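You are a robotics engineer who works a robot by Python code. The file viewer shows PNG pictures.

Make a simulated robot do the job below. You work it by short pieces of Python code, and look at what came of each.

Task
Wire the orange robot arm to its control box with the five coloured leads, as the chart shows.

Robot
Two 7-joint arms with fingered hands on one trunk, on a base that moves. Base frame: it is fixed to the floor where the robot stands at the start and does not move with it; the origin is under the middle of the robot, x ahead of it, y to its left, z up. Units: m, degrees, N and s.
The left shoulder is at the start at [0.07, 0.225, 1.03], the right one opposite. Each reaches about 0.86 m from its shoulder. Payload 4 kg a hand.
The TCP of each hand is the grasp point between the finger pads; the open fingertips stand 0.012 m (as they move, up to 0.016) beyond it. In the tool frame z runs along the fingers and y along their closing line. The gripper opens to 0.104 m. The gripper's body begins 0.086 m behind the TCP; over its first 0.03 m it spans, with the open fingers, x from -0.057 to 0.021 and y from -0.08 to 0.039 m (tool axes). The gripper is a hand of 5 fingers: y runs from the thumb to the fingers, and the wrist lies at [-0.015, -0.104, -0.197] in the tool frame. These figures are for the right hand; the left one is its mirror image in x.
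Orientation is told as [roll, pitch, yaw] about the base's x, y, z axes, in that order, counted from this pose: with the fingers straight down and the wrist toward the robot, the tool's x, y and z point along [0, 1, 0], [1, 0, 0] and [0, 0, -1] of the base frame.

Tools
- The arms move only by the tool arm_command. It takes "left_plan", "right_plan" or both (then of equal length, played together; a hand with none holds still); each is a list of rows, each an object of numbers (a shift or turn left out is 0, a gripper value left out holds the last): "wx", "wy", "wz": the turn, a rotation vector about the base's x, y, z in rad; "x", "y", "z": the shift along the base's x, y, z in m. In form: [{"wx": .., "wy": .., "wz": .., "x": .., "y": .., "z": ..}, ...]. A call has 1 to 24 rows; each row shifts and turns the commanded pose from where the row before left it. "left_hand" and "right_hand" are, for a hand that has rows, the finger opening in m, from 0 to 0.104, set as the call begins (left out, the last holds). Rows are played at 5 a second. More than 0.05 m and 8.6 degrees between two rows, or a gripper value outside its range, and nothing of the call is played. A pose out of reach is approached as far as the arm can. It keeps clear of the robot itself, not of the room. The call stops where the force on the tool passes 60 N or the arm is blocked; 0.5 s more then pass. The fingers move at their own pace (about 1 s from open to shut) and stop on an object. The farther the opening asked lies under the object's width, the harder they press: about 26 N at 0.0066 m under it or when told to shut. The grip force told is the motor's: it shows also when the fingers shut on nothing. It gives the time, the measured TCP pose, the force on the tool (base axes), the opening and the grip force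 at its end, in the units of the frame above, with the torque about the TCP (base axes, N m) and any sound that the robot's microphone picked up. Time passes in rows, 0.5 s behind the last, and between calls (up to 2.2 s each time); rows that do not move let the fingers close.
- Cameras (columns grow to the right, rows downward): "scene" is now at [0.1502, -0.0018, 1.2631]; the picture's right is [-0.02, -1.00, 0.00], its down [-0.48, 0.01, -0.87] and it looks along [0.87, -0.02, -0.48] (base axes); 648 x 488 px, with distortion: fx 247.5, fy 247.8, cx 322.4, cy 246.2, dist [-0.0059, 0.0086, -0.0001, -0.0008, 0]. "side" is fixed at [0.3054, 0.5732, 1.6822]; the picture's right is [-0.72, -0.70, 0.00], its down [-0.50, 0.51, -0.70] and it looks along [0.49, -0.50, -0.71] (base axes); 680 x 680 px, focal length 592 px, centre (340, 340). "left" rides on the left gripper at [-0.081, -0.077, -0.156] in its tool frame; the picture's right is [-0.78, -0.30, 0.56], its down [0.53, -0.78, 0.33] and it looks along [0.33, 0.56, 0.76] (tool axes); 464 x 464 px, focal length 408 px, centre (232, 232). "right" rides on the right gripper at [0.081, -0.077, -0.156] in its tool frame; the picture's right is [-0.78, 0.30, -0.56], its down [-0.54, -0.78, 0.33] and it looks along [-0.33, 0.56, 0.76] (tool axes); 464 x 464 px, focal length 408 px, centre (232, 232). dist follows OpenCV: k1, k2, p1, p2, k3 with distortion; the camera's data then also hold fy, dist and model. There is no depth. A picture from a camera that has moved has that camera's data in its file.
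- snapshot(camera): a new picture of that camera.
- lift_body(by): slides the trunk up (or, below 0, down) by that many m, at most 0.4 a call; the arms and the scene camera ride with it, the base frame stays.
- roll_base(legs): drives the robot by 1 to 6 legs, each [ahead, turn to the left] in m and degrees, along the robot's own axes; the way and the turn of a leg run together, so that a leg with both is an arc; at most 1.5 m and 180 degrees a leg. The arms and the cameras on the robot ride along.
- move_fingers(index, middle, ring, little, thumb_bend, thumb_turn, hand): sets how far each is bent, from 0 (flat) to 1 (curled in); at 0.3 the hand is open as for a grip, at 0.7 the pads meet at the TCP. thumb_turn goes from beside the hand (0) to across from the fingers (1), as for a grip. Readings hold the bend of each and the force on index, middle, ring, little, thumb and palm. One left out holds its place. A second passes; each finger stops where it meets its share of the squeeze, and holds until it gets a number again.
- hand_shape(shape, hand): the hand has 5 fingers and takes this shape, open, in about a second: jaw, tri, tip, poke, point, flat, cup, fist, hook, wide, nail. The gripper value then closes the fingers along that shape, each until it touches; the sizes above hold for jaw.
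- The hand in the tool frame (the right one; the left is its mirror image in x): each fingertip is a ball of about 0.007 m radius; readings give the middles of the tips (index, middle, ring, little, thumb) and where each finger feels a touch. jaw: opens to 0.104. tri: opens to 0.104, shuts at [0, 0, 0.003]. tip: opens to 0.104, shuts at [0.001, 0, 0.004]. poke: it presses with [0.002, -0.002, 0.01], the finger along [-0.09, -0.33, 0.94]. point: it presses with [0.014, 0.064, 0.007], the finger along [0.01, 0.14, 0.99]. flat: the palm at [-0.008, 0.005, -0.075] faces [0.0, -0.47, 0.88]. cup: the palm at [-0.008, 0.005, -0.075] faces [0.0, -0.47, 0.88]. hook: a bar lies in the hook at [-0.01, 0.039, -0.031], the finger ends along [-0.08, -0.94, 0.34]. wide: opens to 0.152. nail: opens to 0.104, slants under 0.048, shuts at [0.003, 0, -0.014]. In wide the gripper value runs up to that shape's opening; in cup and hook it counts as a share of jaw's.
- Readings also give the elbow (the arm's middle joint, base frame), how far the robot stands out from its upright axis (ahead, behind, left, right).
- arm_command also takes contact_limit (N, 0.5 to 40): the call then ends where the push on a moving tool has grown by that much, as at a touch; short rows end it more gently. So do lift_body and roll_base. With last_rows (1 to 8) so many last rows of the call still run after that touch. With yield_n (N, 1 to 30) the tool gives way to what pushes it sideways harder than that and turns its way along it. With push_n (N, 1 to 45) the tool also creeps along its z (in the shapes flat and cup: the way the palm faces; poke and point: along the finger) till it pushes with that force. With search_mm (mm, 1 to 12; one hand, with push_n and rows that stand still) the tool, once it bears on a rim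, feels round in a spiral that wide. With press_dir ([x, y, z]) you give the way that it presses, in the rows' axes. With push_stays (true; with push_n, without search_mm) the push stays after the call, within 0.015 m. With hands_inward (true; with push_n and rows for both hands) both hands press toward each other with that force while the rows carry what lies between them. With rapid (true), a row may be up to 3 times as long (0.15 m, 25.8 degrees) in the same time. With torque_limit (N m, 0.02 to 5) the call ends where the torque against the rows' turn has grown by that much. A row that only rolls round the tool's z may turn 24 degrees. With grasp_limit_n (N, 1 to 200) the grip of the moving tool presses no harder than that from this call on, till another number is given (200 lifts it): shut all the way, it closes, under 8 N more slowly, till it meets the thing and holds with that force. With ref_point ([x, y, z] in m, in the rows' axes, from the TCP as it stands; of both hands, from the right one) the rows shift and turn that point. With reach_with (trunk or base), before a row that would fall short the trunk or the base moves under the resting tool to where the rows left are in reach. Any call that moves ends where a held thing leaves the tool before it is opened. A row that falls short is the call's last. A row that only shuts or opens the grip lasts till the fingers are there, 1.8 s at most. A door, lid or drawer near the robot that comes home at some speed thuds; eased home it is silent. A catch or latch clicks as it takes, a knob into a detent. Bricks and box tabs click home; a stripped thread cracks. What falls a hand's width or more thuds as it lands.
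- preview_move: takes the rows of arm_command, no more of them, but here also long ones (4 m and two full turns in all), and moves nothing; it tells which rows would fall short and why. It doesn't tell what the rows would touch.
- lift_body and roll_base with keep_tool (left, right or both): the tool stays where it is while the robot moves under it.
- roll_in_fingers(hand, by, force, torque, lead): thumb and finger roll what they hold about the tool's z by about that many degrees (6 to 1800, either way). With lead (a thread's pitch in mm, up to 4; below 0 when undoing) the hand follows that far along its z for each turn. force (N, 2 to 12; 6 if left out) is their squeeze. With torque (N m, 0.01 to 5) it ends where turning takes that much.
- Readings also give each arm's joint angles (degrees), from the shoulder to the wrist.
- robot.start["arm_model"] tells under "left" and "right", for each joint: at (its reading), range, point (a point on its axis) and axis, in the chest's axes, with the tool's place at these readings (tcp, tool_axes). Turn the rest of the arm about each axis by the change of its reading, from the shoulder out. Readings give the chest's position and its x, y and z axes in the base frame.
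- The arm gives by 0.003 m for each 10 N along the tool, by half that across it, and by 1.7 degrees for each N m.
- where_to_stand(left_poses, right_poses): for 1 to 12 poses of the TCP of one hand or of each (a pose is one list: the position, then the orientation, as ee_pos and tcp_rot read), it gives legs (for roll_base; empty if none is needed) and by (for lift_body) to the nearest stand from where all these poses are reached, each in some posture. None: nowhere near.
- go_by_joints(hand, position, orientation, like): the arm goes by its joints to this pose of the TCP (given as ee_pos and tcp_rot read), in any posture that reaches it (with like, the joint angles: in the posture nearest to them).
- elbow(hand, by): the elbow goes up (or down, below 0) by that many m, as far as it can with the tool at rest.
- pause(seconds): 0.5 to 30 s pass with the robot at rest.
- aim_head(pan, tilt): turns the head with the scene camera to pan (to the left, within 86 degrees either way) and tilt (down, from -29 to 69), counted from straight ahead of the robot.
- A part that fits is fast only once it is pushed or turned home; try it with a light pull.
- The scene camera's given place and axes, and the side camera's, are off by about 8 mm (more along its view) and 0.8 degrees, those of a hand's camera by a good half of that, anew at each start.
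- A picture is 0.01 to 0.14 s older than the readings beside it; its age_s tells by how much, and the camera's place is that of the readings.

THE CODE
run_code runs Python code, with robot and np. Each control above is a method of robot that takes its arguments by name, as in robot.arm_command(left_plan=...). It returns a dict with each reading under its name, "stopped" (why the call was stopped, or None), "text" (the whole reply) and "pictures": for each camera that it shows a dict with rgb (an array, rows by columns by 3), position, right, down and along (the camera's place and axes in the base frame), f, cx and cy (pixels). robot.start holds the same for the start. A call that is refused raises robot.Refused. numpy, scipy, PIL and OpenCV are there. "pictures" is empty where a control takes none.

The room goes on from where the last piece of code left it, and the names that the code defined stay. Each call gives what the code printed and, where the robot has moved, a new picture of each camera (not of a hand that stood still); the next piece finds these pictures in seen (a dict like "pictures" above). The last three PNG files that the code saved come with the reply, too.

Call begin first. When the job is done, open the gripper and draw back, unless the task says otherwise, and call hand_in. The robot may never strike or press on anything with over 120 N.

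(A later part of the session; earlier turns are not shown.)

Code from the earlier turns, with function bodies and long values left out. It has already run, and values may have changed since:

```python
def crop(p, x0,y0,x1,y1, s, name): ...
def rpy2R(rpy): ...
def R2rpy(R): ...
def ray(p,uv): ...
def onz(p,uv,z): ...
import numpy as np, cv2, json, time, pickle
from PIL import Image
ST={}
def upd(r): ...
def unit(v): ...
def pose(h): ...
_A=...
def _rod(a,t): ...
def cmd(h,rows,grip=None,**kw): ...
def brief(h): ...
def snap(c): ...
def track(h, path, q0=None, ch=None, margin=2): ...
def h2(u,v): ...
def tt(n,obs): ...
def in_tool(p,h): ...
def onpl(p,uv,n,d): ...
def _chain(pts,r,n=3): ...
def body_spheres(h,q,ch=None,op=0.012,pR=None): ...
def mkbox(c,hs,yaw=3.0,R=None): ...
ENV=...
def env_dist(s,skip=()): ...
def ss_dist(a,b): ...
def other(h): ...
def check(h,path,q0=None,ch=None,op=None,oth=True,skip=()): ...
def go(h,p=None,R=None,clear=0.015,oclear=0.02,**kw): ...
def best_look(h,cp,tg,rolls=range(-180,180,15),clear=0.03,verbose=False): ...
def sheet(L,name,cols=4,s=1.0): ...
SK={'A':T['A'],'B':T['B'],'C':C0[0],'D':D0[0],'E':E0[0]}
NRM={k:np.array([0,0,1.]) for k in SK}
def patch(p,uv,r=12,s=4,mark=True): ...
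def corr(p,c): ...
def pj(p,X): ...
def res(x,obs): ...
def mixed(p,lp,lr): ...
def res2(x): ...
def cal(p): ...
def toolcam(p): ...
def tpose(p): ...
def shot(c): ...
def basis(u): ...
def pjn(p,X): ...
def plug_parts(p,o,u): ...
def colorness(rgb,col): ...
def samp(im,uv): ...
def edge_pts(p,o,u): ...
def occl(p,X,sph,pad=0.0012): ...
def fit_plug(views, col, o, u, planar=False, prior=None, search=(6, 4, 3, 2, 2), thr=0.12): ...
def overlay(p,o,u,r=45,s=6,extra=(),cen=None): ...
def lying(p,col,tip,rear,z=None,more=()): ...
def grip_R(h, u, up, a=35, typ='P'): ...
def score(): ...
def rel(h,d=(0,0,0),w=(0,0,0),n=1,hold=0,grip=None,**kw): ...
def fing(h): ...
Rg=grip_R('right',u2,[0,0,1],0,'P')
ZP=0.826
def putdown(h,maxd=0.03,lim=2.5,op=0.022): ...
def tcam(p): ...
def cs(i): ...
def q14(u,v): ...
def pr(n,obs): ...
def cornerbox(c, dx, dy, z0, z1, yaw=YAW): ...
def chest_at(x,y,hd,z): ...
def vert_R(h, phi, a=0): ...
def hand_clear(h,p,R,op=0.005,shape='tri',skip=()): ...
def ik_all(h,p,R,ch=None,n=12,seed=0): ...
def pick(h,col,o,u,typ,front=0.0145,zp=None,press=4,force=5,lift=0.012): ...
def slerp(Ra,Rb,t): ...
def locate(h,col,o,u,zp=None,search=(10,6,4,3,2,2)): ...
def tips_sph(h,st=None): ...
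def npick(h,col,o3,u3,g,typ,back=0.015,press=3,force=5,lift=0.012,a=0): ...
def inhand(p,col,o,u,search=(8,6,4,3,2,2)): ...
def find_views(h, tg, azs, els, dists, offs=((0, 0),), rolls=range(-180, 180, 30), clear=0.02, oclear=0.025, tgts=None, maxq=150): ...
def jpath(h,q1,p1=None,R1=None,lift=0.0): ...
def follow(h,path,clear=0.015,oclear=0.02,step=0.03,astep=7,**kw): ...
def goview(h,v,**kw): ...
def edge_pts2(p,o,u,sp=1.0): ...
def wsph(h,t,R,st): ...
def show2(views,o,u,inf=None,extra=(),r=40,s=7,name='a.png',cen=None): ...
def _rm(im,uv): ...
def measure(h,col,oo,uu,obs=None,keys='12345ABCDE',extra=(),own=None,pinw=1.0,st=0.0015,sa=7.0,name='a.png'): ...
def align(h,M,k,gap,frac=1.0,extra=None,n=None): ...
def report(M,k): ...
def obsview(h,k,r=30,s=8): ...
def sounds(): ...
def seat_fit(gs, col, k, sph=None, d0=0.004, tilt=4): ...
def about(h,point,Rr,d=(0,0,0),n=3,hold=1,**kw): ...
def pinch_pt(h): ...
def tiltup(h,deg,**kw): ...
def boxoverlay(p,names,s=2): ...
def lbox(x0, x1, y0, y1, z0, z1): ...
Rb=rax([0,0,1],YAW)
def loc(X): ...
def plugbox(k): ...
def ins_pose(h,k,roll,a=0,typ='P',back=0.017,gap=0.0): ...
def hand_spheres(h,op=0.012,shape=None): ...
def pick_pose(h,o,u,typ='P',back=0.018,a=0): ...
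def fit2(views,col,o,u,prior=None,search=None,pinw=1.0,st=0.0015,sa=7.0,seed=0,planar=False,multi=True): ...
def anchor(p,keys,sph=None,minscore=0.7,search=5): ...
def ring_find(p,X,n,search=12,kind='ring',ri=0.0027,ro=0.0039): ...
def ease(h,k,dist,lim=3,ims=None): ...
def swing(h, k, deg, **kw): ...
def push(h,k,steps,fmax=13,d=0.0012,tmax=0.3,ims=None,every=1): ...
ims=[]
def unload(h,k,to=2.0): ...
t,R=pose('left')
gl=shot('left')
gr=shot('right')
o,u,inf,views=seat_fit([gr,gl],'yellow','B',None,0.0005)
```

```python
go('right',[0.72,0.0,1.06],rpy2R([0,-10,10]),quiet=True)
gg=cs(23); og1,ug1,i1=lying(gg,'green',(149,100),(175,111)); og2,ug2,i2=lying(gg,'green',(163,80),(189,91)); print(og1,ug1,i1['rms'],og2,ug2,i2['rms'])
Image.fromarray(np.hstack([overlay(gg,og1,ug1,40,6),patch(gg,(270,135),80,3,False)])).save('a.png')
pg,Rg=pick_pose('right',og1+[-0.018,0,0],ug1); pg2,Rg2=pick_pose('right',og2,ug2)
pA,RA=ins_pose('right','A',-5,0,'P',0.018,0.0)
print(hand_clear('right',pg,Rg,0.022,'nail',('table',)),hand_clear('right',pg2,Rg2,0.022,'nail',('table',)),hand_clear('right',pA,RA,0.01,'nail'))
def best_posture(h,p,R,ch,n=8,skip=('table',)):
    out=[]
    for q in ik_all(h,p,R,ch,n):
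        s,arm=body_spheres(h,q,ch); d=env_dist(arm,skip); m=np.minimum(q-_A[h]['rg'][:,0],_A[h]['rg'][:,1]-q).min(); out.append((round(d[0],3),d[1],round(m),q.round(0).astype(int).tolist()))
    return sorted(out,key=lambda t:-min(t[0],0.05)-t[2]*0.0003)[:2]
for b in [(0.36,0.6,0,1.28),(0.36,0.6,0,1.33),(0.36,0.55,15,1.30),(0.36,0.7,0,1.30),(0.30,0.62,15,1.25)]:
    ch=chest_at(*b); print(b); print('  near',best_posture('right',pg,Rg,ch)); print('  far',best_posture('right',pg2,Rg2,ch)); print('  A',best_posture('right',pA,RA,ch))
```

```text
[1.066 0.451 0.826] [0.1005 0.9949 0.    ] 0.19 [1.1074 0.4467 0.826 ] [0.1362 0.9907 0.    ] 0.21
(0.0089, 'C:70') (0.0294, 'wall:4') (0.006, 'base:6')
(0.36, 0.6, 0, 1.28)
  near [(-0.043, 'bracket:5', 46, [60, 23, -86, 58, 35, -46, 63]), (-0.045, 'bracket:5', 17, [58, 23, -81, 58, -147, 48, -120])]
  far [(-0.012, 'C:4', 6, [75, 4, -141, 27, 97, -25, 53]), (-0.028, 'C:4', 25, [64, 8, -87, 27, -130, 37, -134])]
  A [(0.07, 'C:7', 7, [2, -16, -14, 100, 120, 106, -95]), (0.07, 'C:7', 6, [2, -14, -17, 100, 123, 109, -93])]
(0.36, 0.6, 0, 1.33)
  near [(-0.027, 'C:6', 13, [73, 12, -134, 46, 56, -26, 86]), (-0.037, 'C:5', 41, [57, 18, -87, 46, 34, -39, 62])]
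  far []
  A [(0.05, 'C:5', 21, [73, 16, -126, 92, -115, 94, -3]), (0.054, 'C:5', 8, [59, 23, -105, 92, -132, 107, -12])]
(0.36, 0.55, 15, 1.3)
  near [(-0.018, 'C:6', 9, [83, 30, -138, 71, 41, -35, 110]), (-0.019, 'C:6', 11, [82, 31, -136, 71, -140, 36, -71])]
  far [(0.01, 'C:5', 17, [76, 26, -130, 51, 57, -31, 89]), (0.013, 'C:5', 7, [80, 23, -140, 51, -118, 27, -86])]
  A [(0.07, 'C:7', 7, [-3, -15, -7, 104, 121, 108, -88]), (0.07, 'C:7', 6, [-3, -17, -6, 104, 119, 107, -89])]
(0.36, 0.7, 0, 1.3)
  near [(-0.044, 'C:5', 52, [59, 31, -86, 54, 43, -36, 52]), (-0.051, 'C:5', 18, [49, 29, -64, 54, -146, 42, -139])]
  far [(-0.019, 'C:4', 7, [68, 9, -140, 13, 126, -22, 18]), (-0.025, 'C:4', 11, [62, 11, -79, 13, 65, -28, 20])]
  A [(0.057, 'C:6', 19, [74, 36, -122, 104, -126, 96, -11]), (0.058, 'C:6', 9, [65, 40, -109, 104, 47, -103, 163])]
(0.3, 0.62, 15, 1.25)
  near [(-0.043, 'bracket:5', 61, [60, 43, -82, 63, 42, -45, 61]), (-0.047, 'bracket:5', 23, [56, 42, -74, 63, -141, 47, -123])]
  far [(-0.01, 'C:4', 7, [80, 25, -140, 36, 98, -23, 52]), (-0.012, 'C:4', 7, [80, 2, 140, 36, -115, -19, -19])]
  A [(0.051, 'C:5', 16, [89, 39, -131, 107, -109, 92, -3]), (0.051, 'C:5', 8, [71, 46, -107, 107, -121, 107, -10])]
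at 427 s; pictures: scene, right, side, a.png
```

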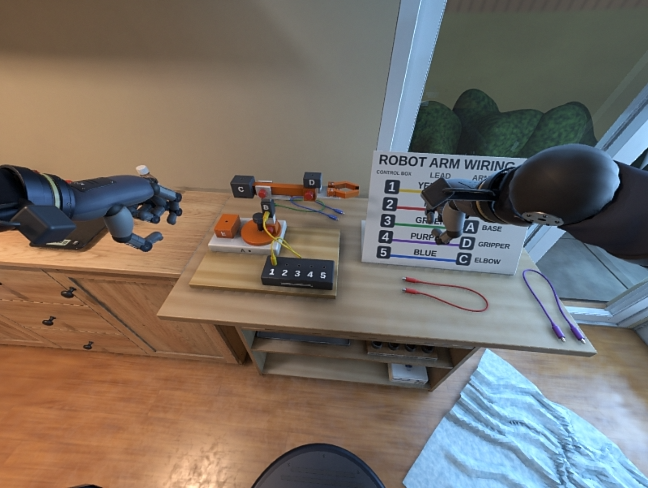

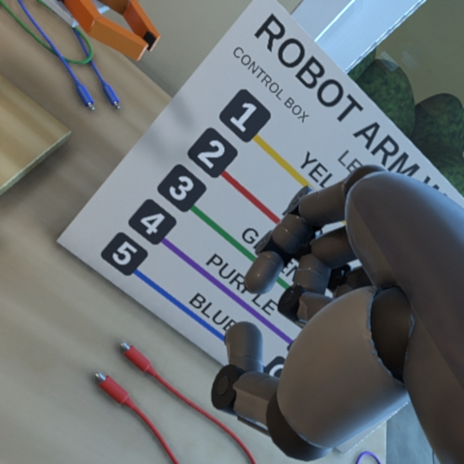

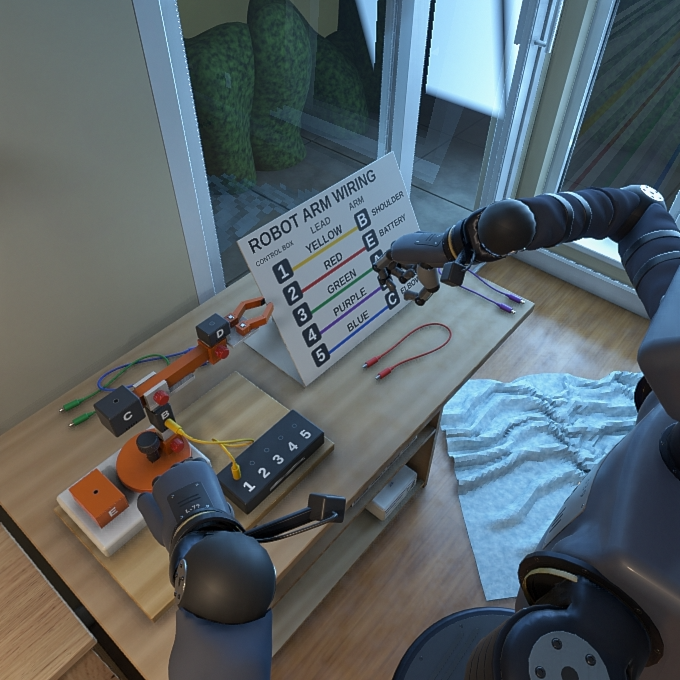

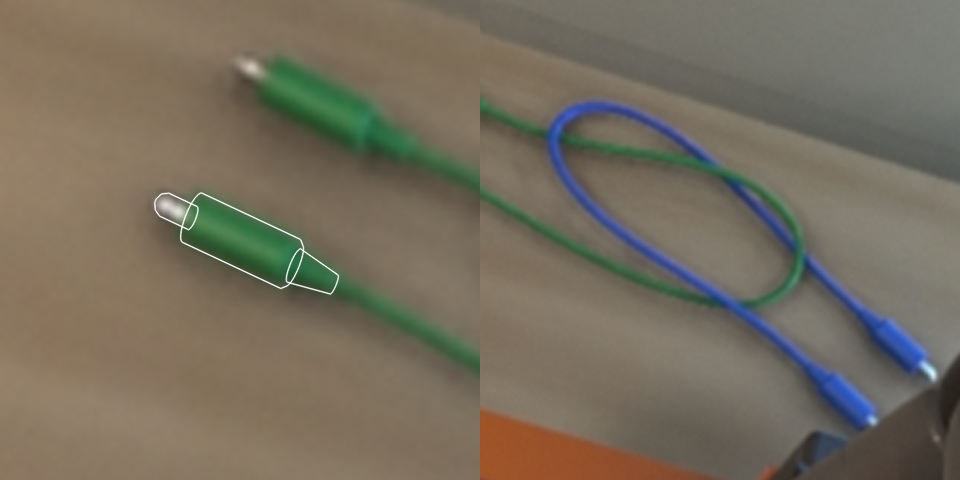

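```python
Rt=rpy2R([0,0,-20]); pt=og1-ug1*0.013+[0,0,0.006]
pn,Rn=pick_pose('left',[1.05,0.54,0.826],[0.1,1,0],'N')
pbl=np.array([1.07,0.345,0.832]); 
for b in [(0.33,0.40,0,1.25),(0.36,0.45,0,1.25),(0.36,0.45,-10,1.25),(0.36,0.50,-10,1.22),(0.38,0.40,-10,1.28)]:
    ch=chest_at(*b); print(b); print('  tri',best_posture('left',pt,Rt,ch,5)); print('  nail',best_posture('left',pn,Rn,ch,5)); print('  blue',best_posture('left',pbl,rpy2R([0,0,-60]),ch,5))
print(robot.where_to_stand(left_poses=[list(pt)+[0,0,-20]]))
```

```text
(0.33, 0.4, 0, 1.25)
  tri [(0.022, 'C:6', 25, [70, 2, -94, 30, 73, -34, 17]), (0.022, 'C:6', 6, [66, 2, -77, 30, -121, 39, -166])]
  nail [(0.065, 'C:7', 39, [69, 16, -96, 48, 54, -38, 47]), (0.065, 'C:7', 16, [54, 13, -58, 48, -148, 48, -149])]
  blue []
(0.36, 0.45, 0, 1.25)
  tri [(0.03, 'C:6', 25, [70, 2, -96, 41, 60, -37, 34]), (0.029, 'C:6', 8, [83, -5, -139, 41, 98, -22, 40])]
  nail [(0.065, 'C:7', 38, [68, 15, -96, 57, 44, -44, 59]), (0.065, 'C:7', 15, [56, 13, -69, 57, -149, 52, -135])]
  blue []
(0.36, 0.45, -10, 1.25)
  tri [(0.038, 'C:6', 43, [70, 20, -96, 59, 51, -40, 49]), (0.032, 'C:6', 14, [50, 15, -53, 59, -150, 54, -152])]
  nail [(0.065, 'C:7', 51, [68, 31, -96, 70, 40, -46, 69]), (0.065, 'C:7', 18, [58, 31, -79, 70, -146, 52, -121])]
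  blue []
(0.36, 0.5, -10, 1.22)
  tri [(0.04, 'C:6', 37, [73, 14, -95, 57, 52, -45, 50]), (0.037, 'C:6', 20, [60, 12, -67, 57, -144, 55, -143])]
  nail [(0.065, 'C:7', 49, [70, 26, -95, 70, 41, -52, 69]), (0.065, 'C:7', 12, [55, 24, -67, 70, -152, 61, -125])]
  blue []
(0.38, 0.4, -10, 1.28)
  tri [(0.038, 'C:6', 48, [68, 28, -99, 66, 47, -37, 53]), (0.029, 'C:6', 10, [41, 19, -44, 66, -154, 54, -158])]
  nail [(0.065, 'C:7', 48, [65, 38, -99, 74, 36, -42, 72]), (0.065, 'C:7', 10, [43, 34, -60, 74, -154, 52, -131])]
  blue [(0.032, 'C:4', 34, [68, 11, -97, 36, 110, -34, -39]), (0.039, 'C:4', 7, [80, 5, -140, 36, -9, 25, 119])]
{'stopped': None, 'text': 'legs: [[0.225, 0.0]]\nby: 0.0', 'legs': [[0.225, 0.0]], 'by': 0.0, 'pictures': {}}
at 427 s; pictures: scene, side
```

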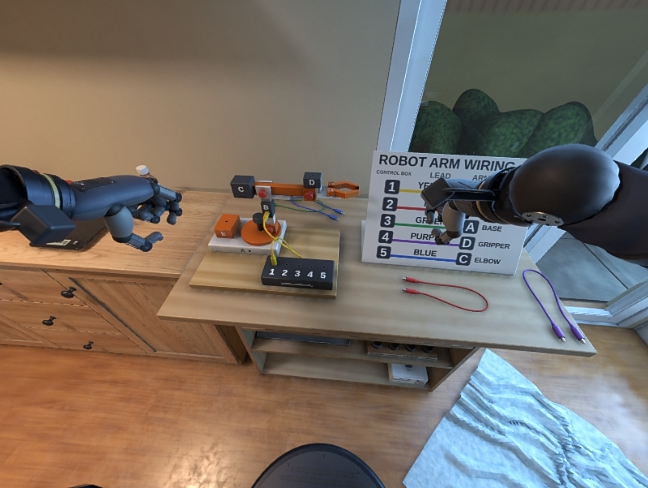

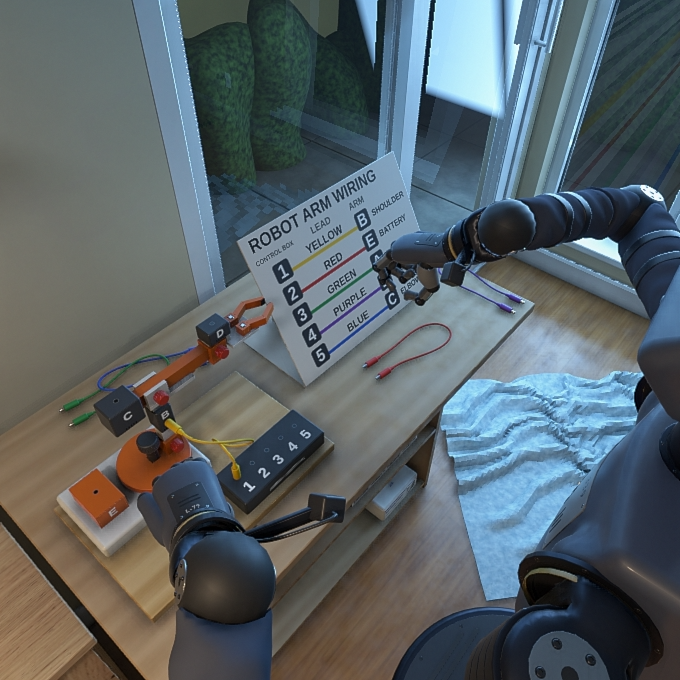

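```python
def drive(x,y,hd,back=False):
    x0,y0,h0=ST['robot x, y, heading']; d=np.hypot(x-x0,y-y0); a=np.degrees(np.arctan2(y-y0,x-x0))
    if back: a+=180; d=-d
    w=lambda t:(t+180)%360-180
    legs=[[0,float(w(a-h0))],[float(d),0],[0,float(w(hd-a))]] if abs(d)>0.01 else [[0,float(w(hd-h0))]]
    r=upd(robot.roll_base(legs=legs)); print('base',ST['robot x, y, heading'],ST['stopped'],ST['stands out'])
go('right',[0.70,-0.02,1.11],rpy2R([0,-20,10]),quiet=True); go('left',[0.66,0.45,1.12],rpy2R([0,-20,-15]),quiet=True)
upd(robot.lift_body(by=0.10)); print(ST['chest position'],ST['left_ee_pos'],ST['right_ee_pos'])
drive(0.35,0.44,-10)
upd(robot.aim_head(pan=10,tilt=42)); brief('left'); brief('right')
```

```text
[0.2131, 0.1358, 1.2528] [0.6588, 0.4487, 1.2205] [0.7003, -0.0184, 1.2083]
base [0.3466, 0.4423, -9.7] None [0.519, 0.27, 0.622, 0.576]
left pos [0.8568, 0.6388, 1.2205] rot [0.0, -19.9, -28.5] F [0.1, 0.2, 0.5] open 0.02 gf 0.1 q [98.9, 86.8, -72.9, 131.7, 80.0, -58.9, 32.5] stop None
right pos [0.7862, 0.176, 1.208] rot [-0.1, -19.6, -3.7] F [-0.2, -0.8, 0.0] open 0.0147 gf 0.0 q [89.9, 61.6, -63.9, 138.3, 56.6, -86.5, 66.8] stop None
at 440 s; pictures: scene, right, left, side
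```

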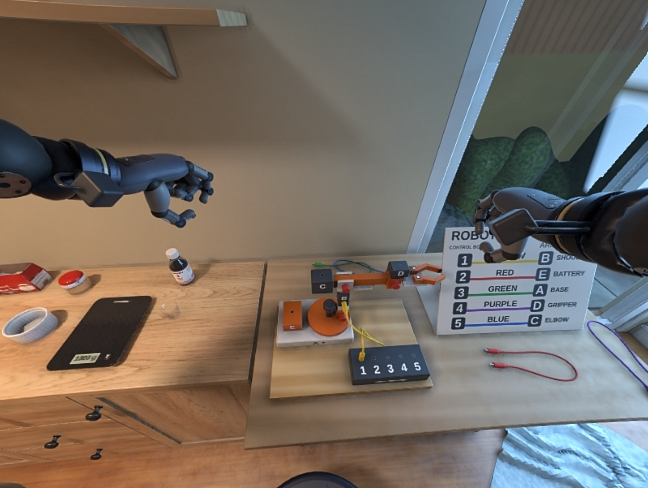

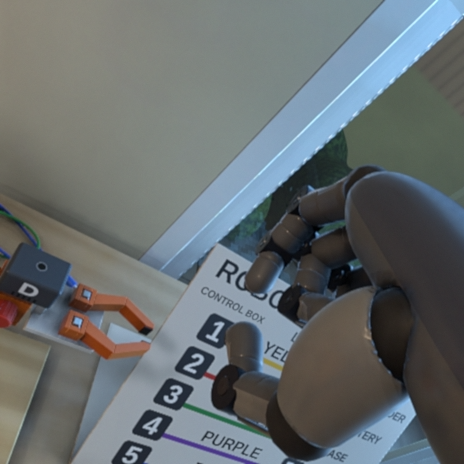

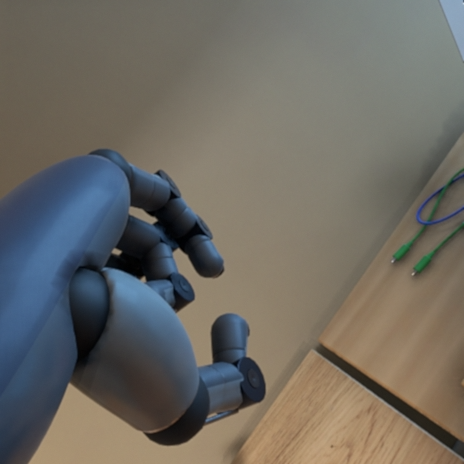

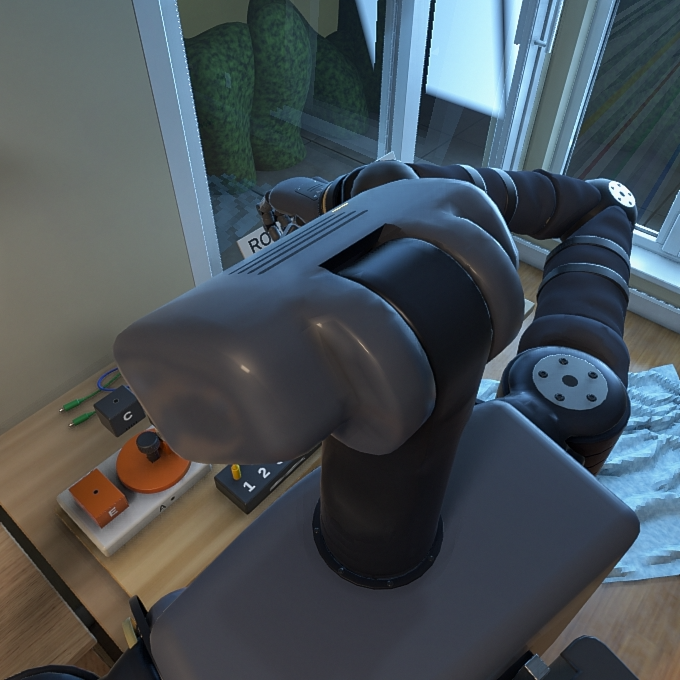

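```python
sc_=snap('scene')
print('bottle',onz(sc_,(186,282),0.80),'glass',onz(sc_,(169,312),0.80),'scale',onz(sc_,(152,298),0.8),onz(sc_,(122,364),0.8))
def onx(p,uv,x):
    o,d=ray(p,uv); return o+d*(x-o[0])/d[0]
print('shelf',onx(sc_,(245,25),1.15),onx(sc_,(178,78),1.15),onx(sc_,(220,22),0.95))
gl=shot('left'); print('table back left',onz(gl,(318,340),0.82),onz(gl,(440,172),0.82))
ENV['bottle']=mkbox((1.04,0.86,0.87),(0.035,0.035,0.075)); ENV['glass']=mkbox((0.93,0.83,0.83),(0.03,0.03,0.04)); ENV['wshelf']=mkbox((1.05,1.2,1.62),(0.14,0.6,0.12))
upd(robot.hand_shape(shape='tri',hand='left')); cmd('left',[{}]*4,0.022)
Rt=rpy2R([0,0,-12])
go('left',[1.03,0.55,1.02],Rt,quiet=True)
go('left',pt+[0,0.02,0.07],Rt,clear=0.01)
print(check('left',[(pt+[0,0,0.002],Rt)],skip=('table',)))
t,R=pose('left'); s,arm=body_spheres('left',ST['left_joint angles']); print(env_dist(arm))
```

```text
bottle [1.0415 0.9049 0.8   ] glass [0.9219 0.9081 0.8   ] scale [0.9743 0.9877 0.8   ] [0.7651 0.9575 0.8   ]
shelf [1.15   0.5873 1.4611] [1.15   0.7552 1.3731] [0.95   0.574  1.4651]
table back left [1.1312 0.6204 0.82  ] [1.1459 0.2781 0.82  ]
left pos [1.0636, 0.4581, 0.906] rot [0.1, 0.1, -11.9] F [0.2, -0.1, -0.6] open 0.0222 gf 0.0 q [75.1, 25.9, -91.2, 68.5, 49.9, -52.8, 54.8] stop None
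   err mm 4.1 deg 0.2
{'ik': np.float64(0.0), 'env': 0.0231, 'what': 'C:82', 'other': 0.307, 'q': array([ 69.,  19., -93.,  57.,  46., -45.,  56.])}
(0.056955127388666295, 'C:7')
at 449 s; pictures: scene, left, side
```

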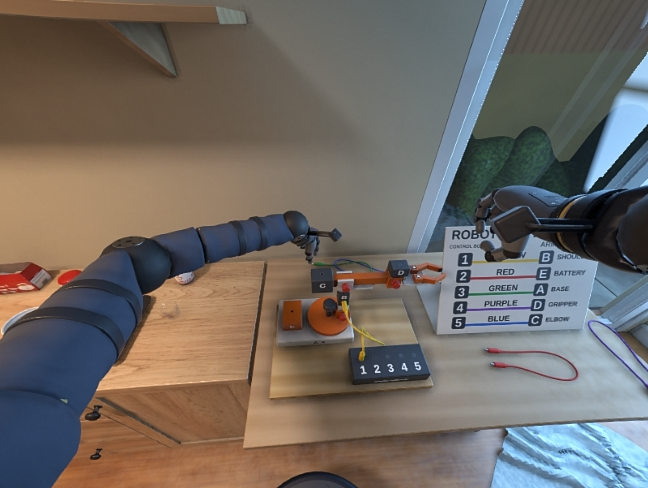

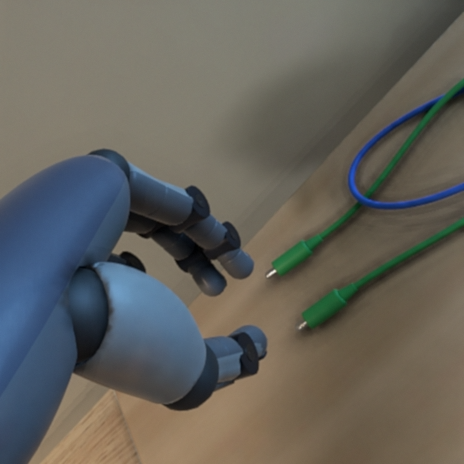

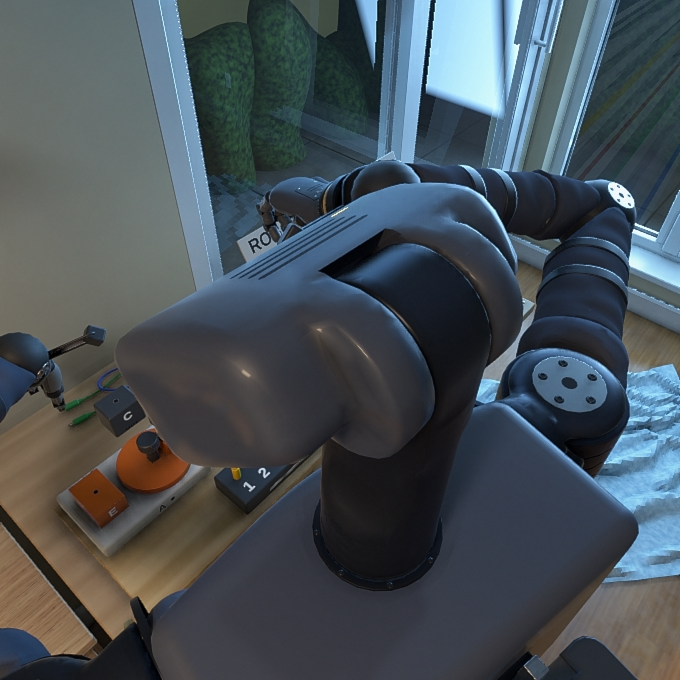

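```python
ENV['bottle']=mkbox((1.045,0.905,0.87),(0.035,0.035,0.075)); ENV['glass']=mkbox((0.922,0.908,0.83),(0.03,0.03,0.04))
ENV['wshelf']=mkbox((1.045,1.17,1.475),(0.125,0.62,0.035),0); ENV['wbracket']=mkbox((1.08,0.755,1.41),(0.09,0.025,0.05),0)
ENV['wall']=mkbox((1.27,0.3,1.2),(0.1,1.5,1.2),3.45)
def locate(h,col,o,u,zp=None,st=0.003,sa=8,minq=0.42):
    zp=ZP if zp is None else zp
    upd(robot.pause(seconds=0.5)); g=shot(h)
    t,R=tpose(g); sp=wsph(h,t,R,g['st'])
    o3,u3,inf=fit2([(g,sp)],col,[o[0],o[1],zp],unit([u[0],u[1],0]),planar=True,st=st,sa=sa); print('plug',o3,u3,inf['n'],inf['rms'])
    Image.fromarray(overlay(g,o3,u3,50,4)).save('b.png')
    if inf['rms']<minq or inf['n'][0][0]<40: raise RuntimeError('poor fit')
    return g,o3,u3
def tri_grab(h,g,o3,u3,back=0.013):
    t,R=tpose(g); d=(o3-u3*back)-(t+R@np.array([0,-0.001,0.006]))
    c=check(h,[(t+d+[0,0,0.002],R)],skip=('table','board')); print(c)
    if c['env']<0.008: raise RuntimeError('tight')
    rel(h,[d[0],d[1],0],n=max(1,int(np.hypot(d[0],d[1])/0.015)+1)); rel(h,[0,0,d[2]+0.005],n=max(3,int(abs(d[2])/0.015)),hold=1)
    rel(h,[0,0,-0.009],n=10,contact_limit=2); brief(h)
    rel(h,[0,0,0.0012]); cmd(h,[{}]*6,0.0,grasp_limit_n=2.5); fing(h)
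g,o3,u3=locate('left','green',og1,ug1)
tri_grab('left',g,o3,u3)
rel('left',[-0.008,0.09,0.0005],[0,0,np.radians(8)],n=14,hold=1,contact_limit=6); brief('left'); fing('left')
cmd('left',[{}]*4,0.022); rel('left',[0,0,0.03],n=2)
upd(robot.hand_shape(shape='nail',hand='left')); cmd('left',[{}]*6,0.022)
```

```text
plug [1.0658 0.4525 0.826 ] [0.1019 0.9948 0.    ] [(151, 0.4)] 0.399
Traceback (most recent call last):
  File "code80", line 20, in <module>
    g,o3,u3=locate('left','green',og1,ug1)
            ~~~~~~^^^^^^^^^^^^^^^^^^^^^^^^
  File "code80", line 11, in locate
    if inf['rms']<minq or inf['n'][0][0]<40: raise RuntimeError('poor fit')
                                             ^^^^^^^^^^^^^^^^^^^^^^^^^^^^^^
RuntimeError: poor fit
at 449 s; pictures: scene, side, b.png
```

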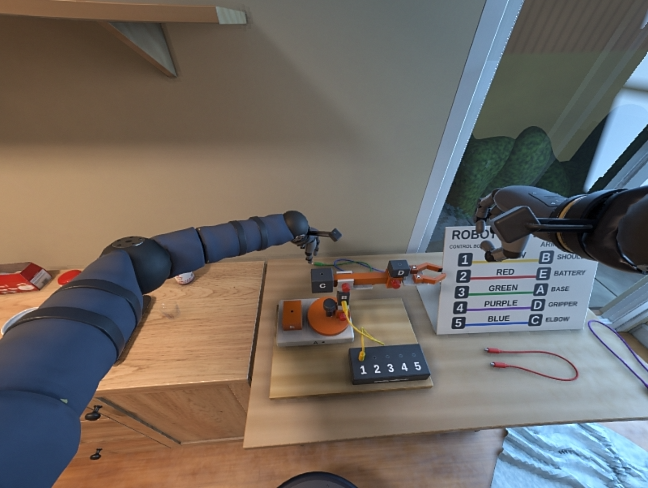

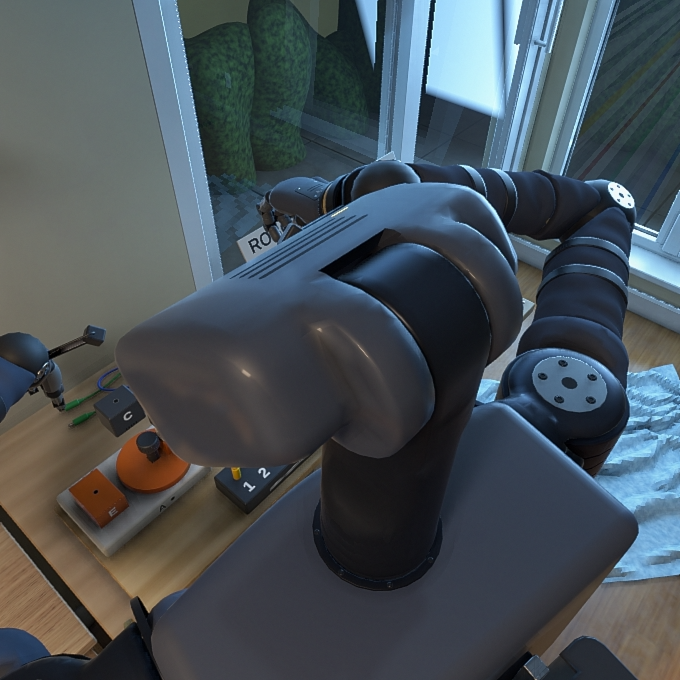

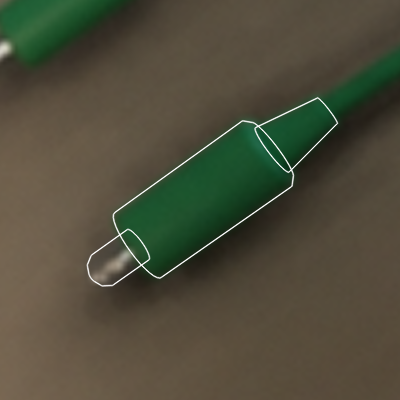

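```python
locate.__defaults__=(None,0.003,8,0.3)
g,o3,u3=locate('left','green',og1,ug1)
tri_grab('left',g,o3,u3)
rel('left',[-0.008,0.09,0.0005],[0,0,np.radians(8)],n=14,hold=1,contact_limit=6); brief('left'); fing('left')
cmd('left',[{}]*4,0.022); rel('left',[0,0,0.03],n=2)
upd(robot.hand_shape(shape='nail',hand='left')); cmd('left',[{}]*6,0.022)
```

```text
plug [1.0658 0.4526 0.826 ] [0.1037 0.9946 0.    ] [(150, 0.4)] 0.396
{'ik': np.float64(0.0), 'env': 0.0248, 'what': 'C:82', 'other': 0.307, 'q': array([ 69.,  19., -93.,  56.,  47., -45.,  55.])}
left pos [1.0652, 0.4387, 0.8328] rot [0.1, 0.1, -11.9] F [-0.6, -0.4, 0.0] open 0.0222 gf 0.0 q [68.8, 18.4, -92.8, 55.9, 46.5, -45.0, 55.3] stop stopped in row 8 (left hand): the force on the tool changed by as much as was asked; the commanded pose now lies on the row's line, as far along as the tool got
  left open 0.0053 gf 3.0 ff [1.9, 1.0, 0.1, 0.1, 3.0, 0.0] F [0.22, 0.09, 0.49] tips [-0.0091, 0.0078, 0.0046] [-0.0001, -0.0149, 0.003] ['left_touch: [[-0.0098, 0.0032, 0.005], [0.0088, 0.0032, 0.0051], -, -, [-0.0007, -0.0077, 0.0064]]']
left pos [1.0567, 0.5273, 0.8333] rot [0.2, 0.3, -3.8] F [0.2, -0.8, 0.9] open 0.0046 gf 2.9 q [68.2, 31.2, -92.6, 67.9, 42.5, -48.3, 63.7] stop None
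  left open 0.0046 gf 2.9 ff [1.5, 1.2, 0.0, 0.0, 2.5, 0.1] F [0.22, 0.09, 0.49] tips [-0.0093, 0.0078, 0.0049] [-0.0001, -0.0149, 0.003] ['left_touch: [[-0.0088, 0.0023, 0.0046], [0.0087, 0.0031, 0.0051], -, -, [0.0, -0.0081, 0.0059]]']
at 467 s; pictures: scene, left, side, b.png
```

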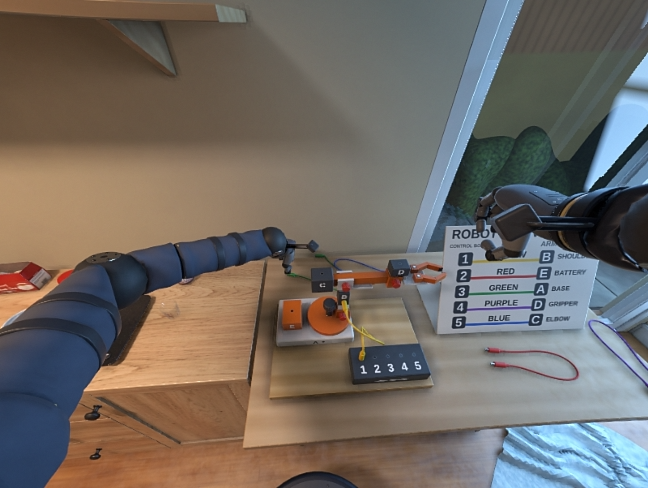

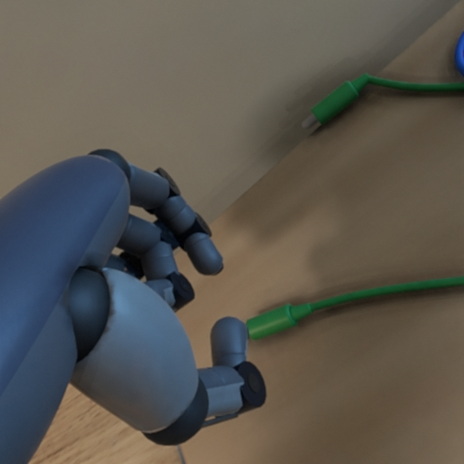

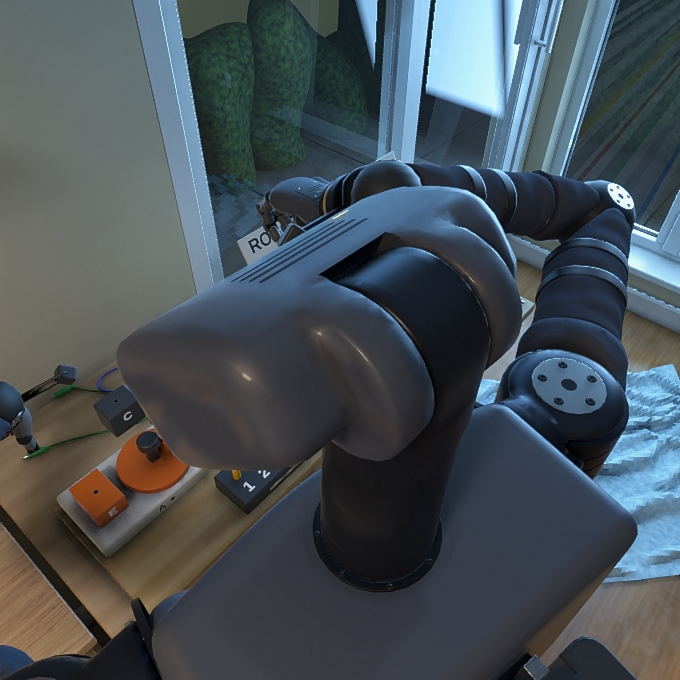

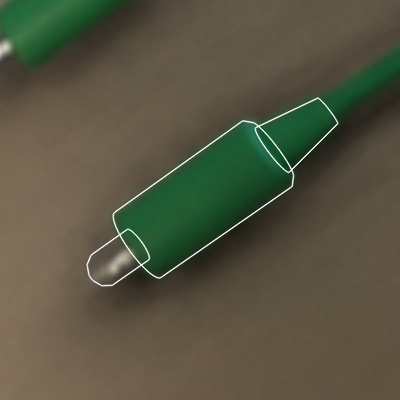

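```python
g=shot('left'); print('twin',onz(g,(305,126),0.826),onz(g,(352,88),0.826))
a_=onz(g,(248,329),ZP); b_=onz(g,(290,316),ZP); print(a_,b_)
g,o3,u3=locate('left','green',a_,a_-b_)
pn,Rn=pick_pose('left',o3,u3,'N',0.014); print(R2rpy(Rn),check('left',[(pn,Rn)],skip=('table',)))
go('left',pn+[0,0,0.028],Rn,clear=0.008,quiet=True)
g,o3,u3=locate('left','green',o3,u3)
r=npick('left','green',o3,u3,g,'N',back=0.014)
cmd('left',[{}]*5,0.0,grasp_limit_n=11); fing('left')
M=measure('left','green',np.array([0.011,-0.0015,-0.013]),unit([1,0,0.0]),obs=[],keys='')
```

```text
twin [1.1456 0.454  0.826 ] [1.1451 0.4206 0.826 ]
[1.0585 0.542  0.826 ] [1.0515 0.5172 0.826 ]
plug [1.0571 0.5399 0.826 ] [0.2224 0.975  0.    ] [(134, 0.44)] 0.435
[  0.       0.     -12.8505] {'ik': np.float64(0.0), 'env': 0.03, 'what': 'shelf:12', 'other': 0.326, 'q': array([ 67.,  32., -93.,  65.,  47., -40.,  53.])}
plug [1.0579 0.5404 0.826 ] [0.2228 0.9749 0.    ] [(129, 0.43)] 0.427
left pos [1.0548, 0.5282, 0.8132] rot [0.3, -0.4, -12.7] F [0.3, 0.8, 2.3] open 0.0218 gf 0.1 q [66.9, 31.5, -94.0, 65.1, 46.1, -39.7, 53.5] stop stopped in row 11 (left hand): the force on the tool changed by as much as was asked; the commanded pose now lies on the row's line, as far along as the tool got
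  left open 0.0217 gf 0.1 ff [2.9, 0.0, 0.0, 0.0, 0.1, 0.1] F [0.33, -0.17, 2.53] tips [-0.0012, 0.0183, -0.0137] [-0.0032, -0.0187, -0.0151] ['left_touch: [[-0.0065, 0.0139, -0.0066], -, -, -, -]']
  left open 0.0065 gf 5.2 ff [8.4, 0.0, 0.1, 0.0, 4.8, 0.0] F [0.74, -0.17, 2.86] tips [-0.0045, 0.0087, -0.0133] [-0.0018, -0.013, -0.0148] ['left_touch: [[-0.0046, 0.0086, -0.0114], -, -, -, [-0.0019, -0.007, -0.0146]]']
left pos [1.0561, 0.5281, 0.8232] rot [0.1, -0.1, -12.8] F [-0.2, -0.4, 0.4] open 0.0059 gf 4.8 q [67.7, 32.4, -93.5, 66.8, 46.9, -41.0, 52.9] stop None
  left open 0.0059 gf 4.8 ff [4.4, 0.1, 0.0, 0.0, 4.4, 0.1] F [0.74, -0.17, 2.86] tips [-0.0045, 0.009, -0.0128] [-0.0018, -0.013, -0.0148] ['left_touch: [[-0.0034, 0.0042, -0.0137], -, -, -, [-0.0025, -0.0075, -0.0155]]']
  left open 0.0054 gf 11.6 ff [9.4, 0.1, 0.0, 0.0, 9.4, 0.1] F [-0.15, -0.07, -0.27] tips [-0.0042, 0.008, -0.0138] [-0.0023, -0.0116, -0.0152] ['left_touch: [[-0.0037, 0.003, -0.0134], -, -, -, [-0.0029, -0.0061, -0.0148]]']
   no anchor in left
plug world [1.0567 0.5392 0.8372] [0.2734 0.9616 0.023 ] tip [1.0592 0.5478 0.8374] | tool [ 0.0115 -0.0014 -0.0142] [ 0.9983  0.0538 -0.0224] [(93, 0.44)] 0.436 [[-0.0, 0.0]] [(np.float64(0.437), 1.0), (np.float64(0.437), 1.0), (np.float64(0.437), 3.9), (np.float64(0.436), 0.6), (np.float64(0.436), 5.1)]
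at 479 s; pictures: scene, left, side, b.png, a.png
```

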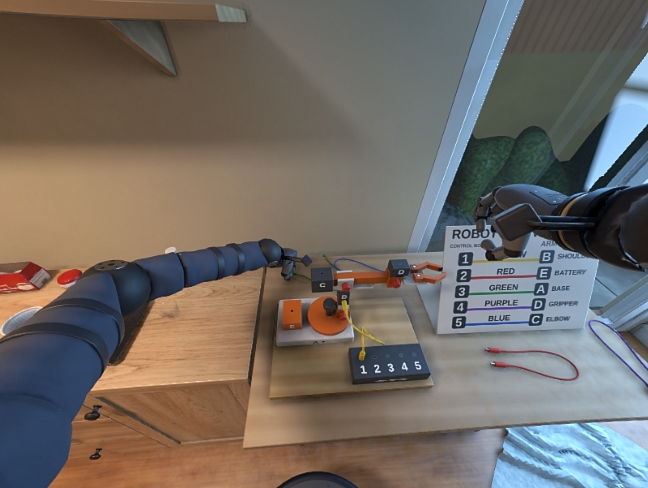

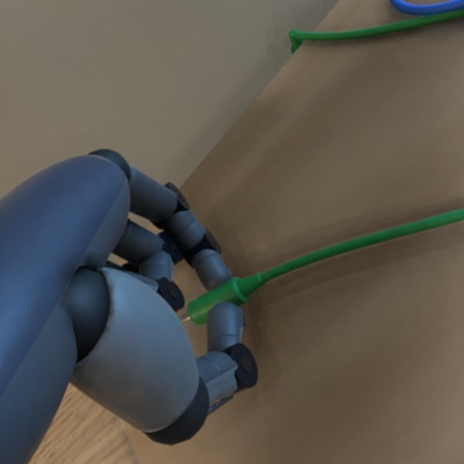

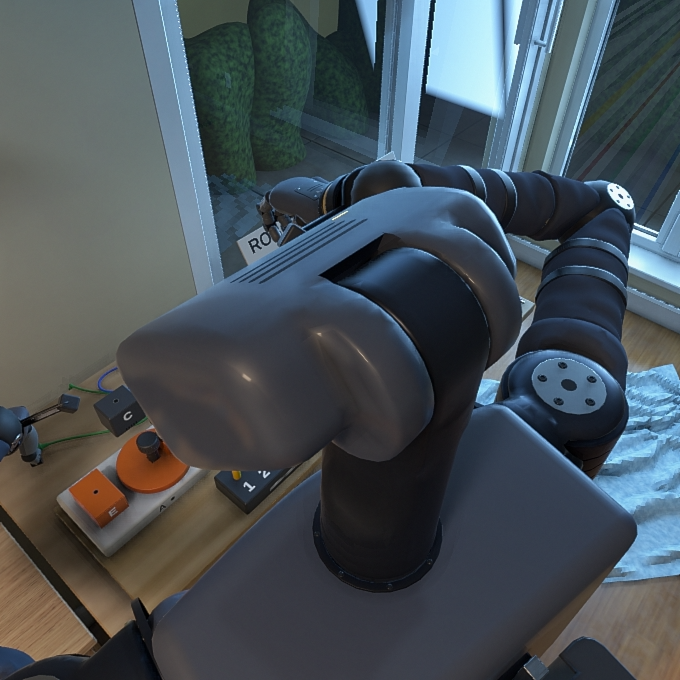

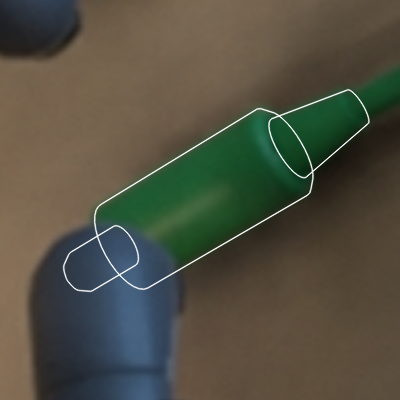

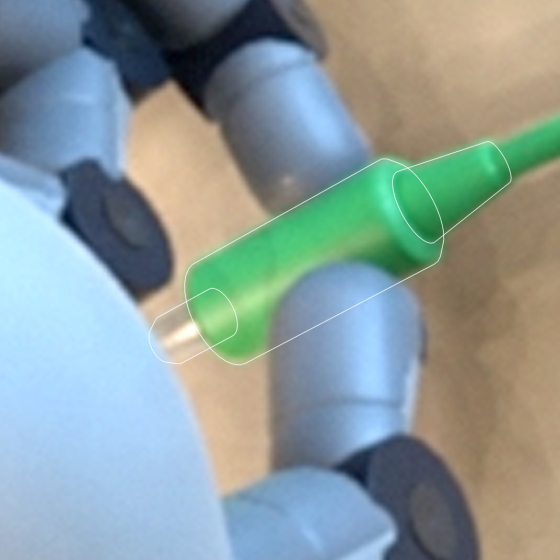

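```python
o_=best_look('right',[0.93,0.24,1.26],[1.08,0.28,0.82],rolls=range(-120,121,30),clear=0.03); print([(round(x[0]),x[1],x[2].round(3)) for x in o_])
_,roll,p_,R_=o_[0]; go('right',p_,R_); upd(robot.pause(seconds=0.5)); gr=shot('right'); crop(gr,0,0,464,464,2,'a.png')
```

```text
[(46, 30, array([0.959, 0.267, 1.072])), (59, 0, array([0.958, 0.249, 1.07 ])), (77, -30, array([0.966, 0.233, 1.072])), (99, -60, array([0.981, 0.223, 1.076]))]
right pos [0.9585, 0.2645, 1.0719] rot [39.8, 20.7, -28.7] F [0.2, 1.1, -0.2] open 0.0147 gf 0.0 q [70.0, 36.0, -63.5, 92.2, 65.1, -67.4, 89.9] stop None
   err mm 2.5 deg 0.3
at 482 s; pictures: scene, right, side, a.png
```

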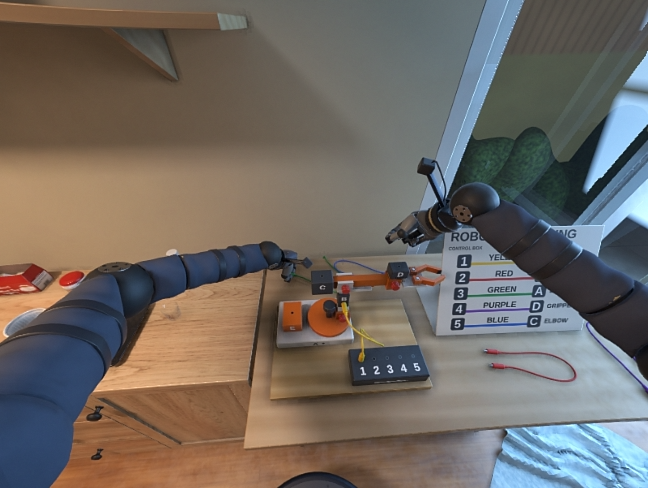

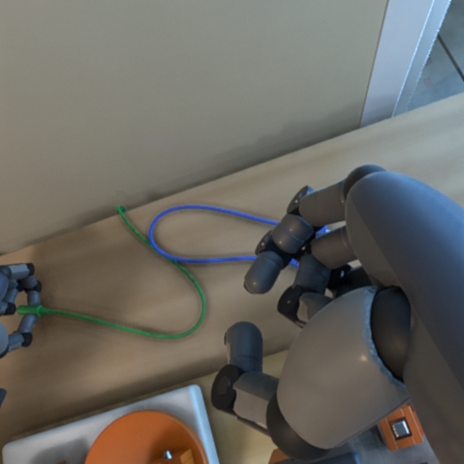

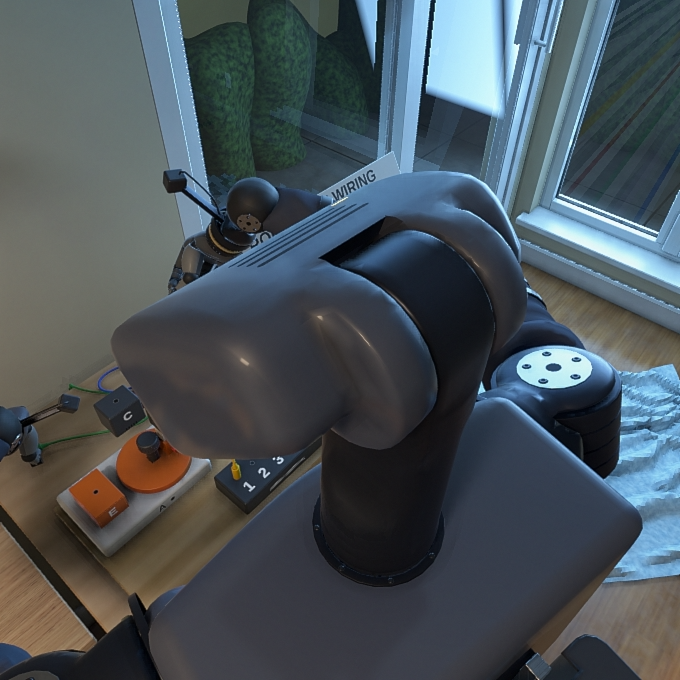

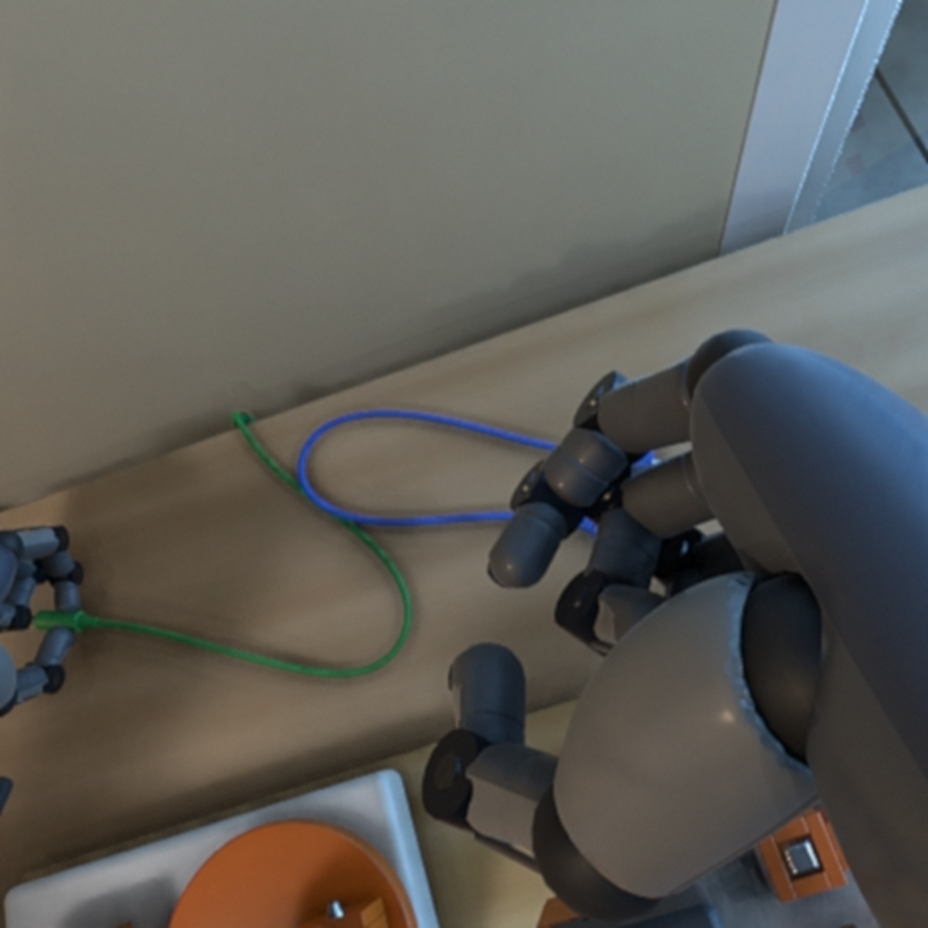

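```python
ims=[]
t,R=pose('left')
go('left',t+[0,0.07,0.025],R,step=0.008,clear=0.002,contact_limit=3); ims.append(snap('right'))
Rup=vert_R('left',-10,0)
t,R=pose('left')
path=[(np.array([1.04,0.60,0.95]),slerp(R,Rup,0.25)),(np.array([1.03,0.58,1.05]),slerp(R,Rup,0.45))]
follow('left',path,step=0.01,astep=4,contact_limit=3); fing('left'); ims.append(snap('right'))
sheet(ims,'a.png',2,1.3)
```

```text
left pos [1.0554, 0.5991, 0.8482] rot [0.0, -0.1, -12.8] F [0.1, 0.3, -1.0] open 0.0052 gf 11.3 q [68.2, 41.8, -92.2, 70.9, 52.2, -38.6, 45.3] stop None
   err mm 1.5 deg 0.1
left pos [1.0286, 0.5792, 1.0502] rot [39.8, -18.4, -51.4] F [0.8, -0.1, -1.0] open 0.0053 gf 11.3 q [80.9, 58.6, -93.9, 109.9, 15.2, -44.4, 38.0] stop None
  left open 0.0053 gf 11.3 ff [10.1, 0.0, 0.1, 0.1, 10.0, 0.0] F [0.46, 0.18, -0.22] tips [-0.0053, 0.0082, -0.0134] [-0.0041, -0.0133, -0.0157] ['left_touch: [[-0.0045, 0.0044, -0.0148], -, -, -, [-0.0047, -0.0068, -0.0142]]']
at 494 s; pictures: scene, left, side, a.png
```

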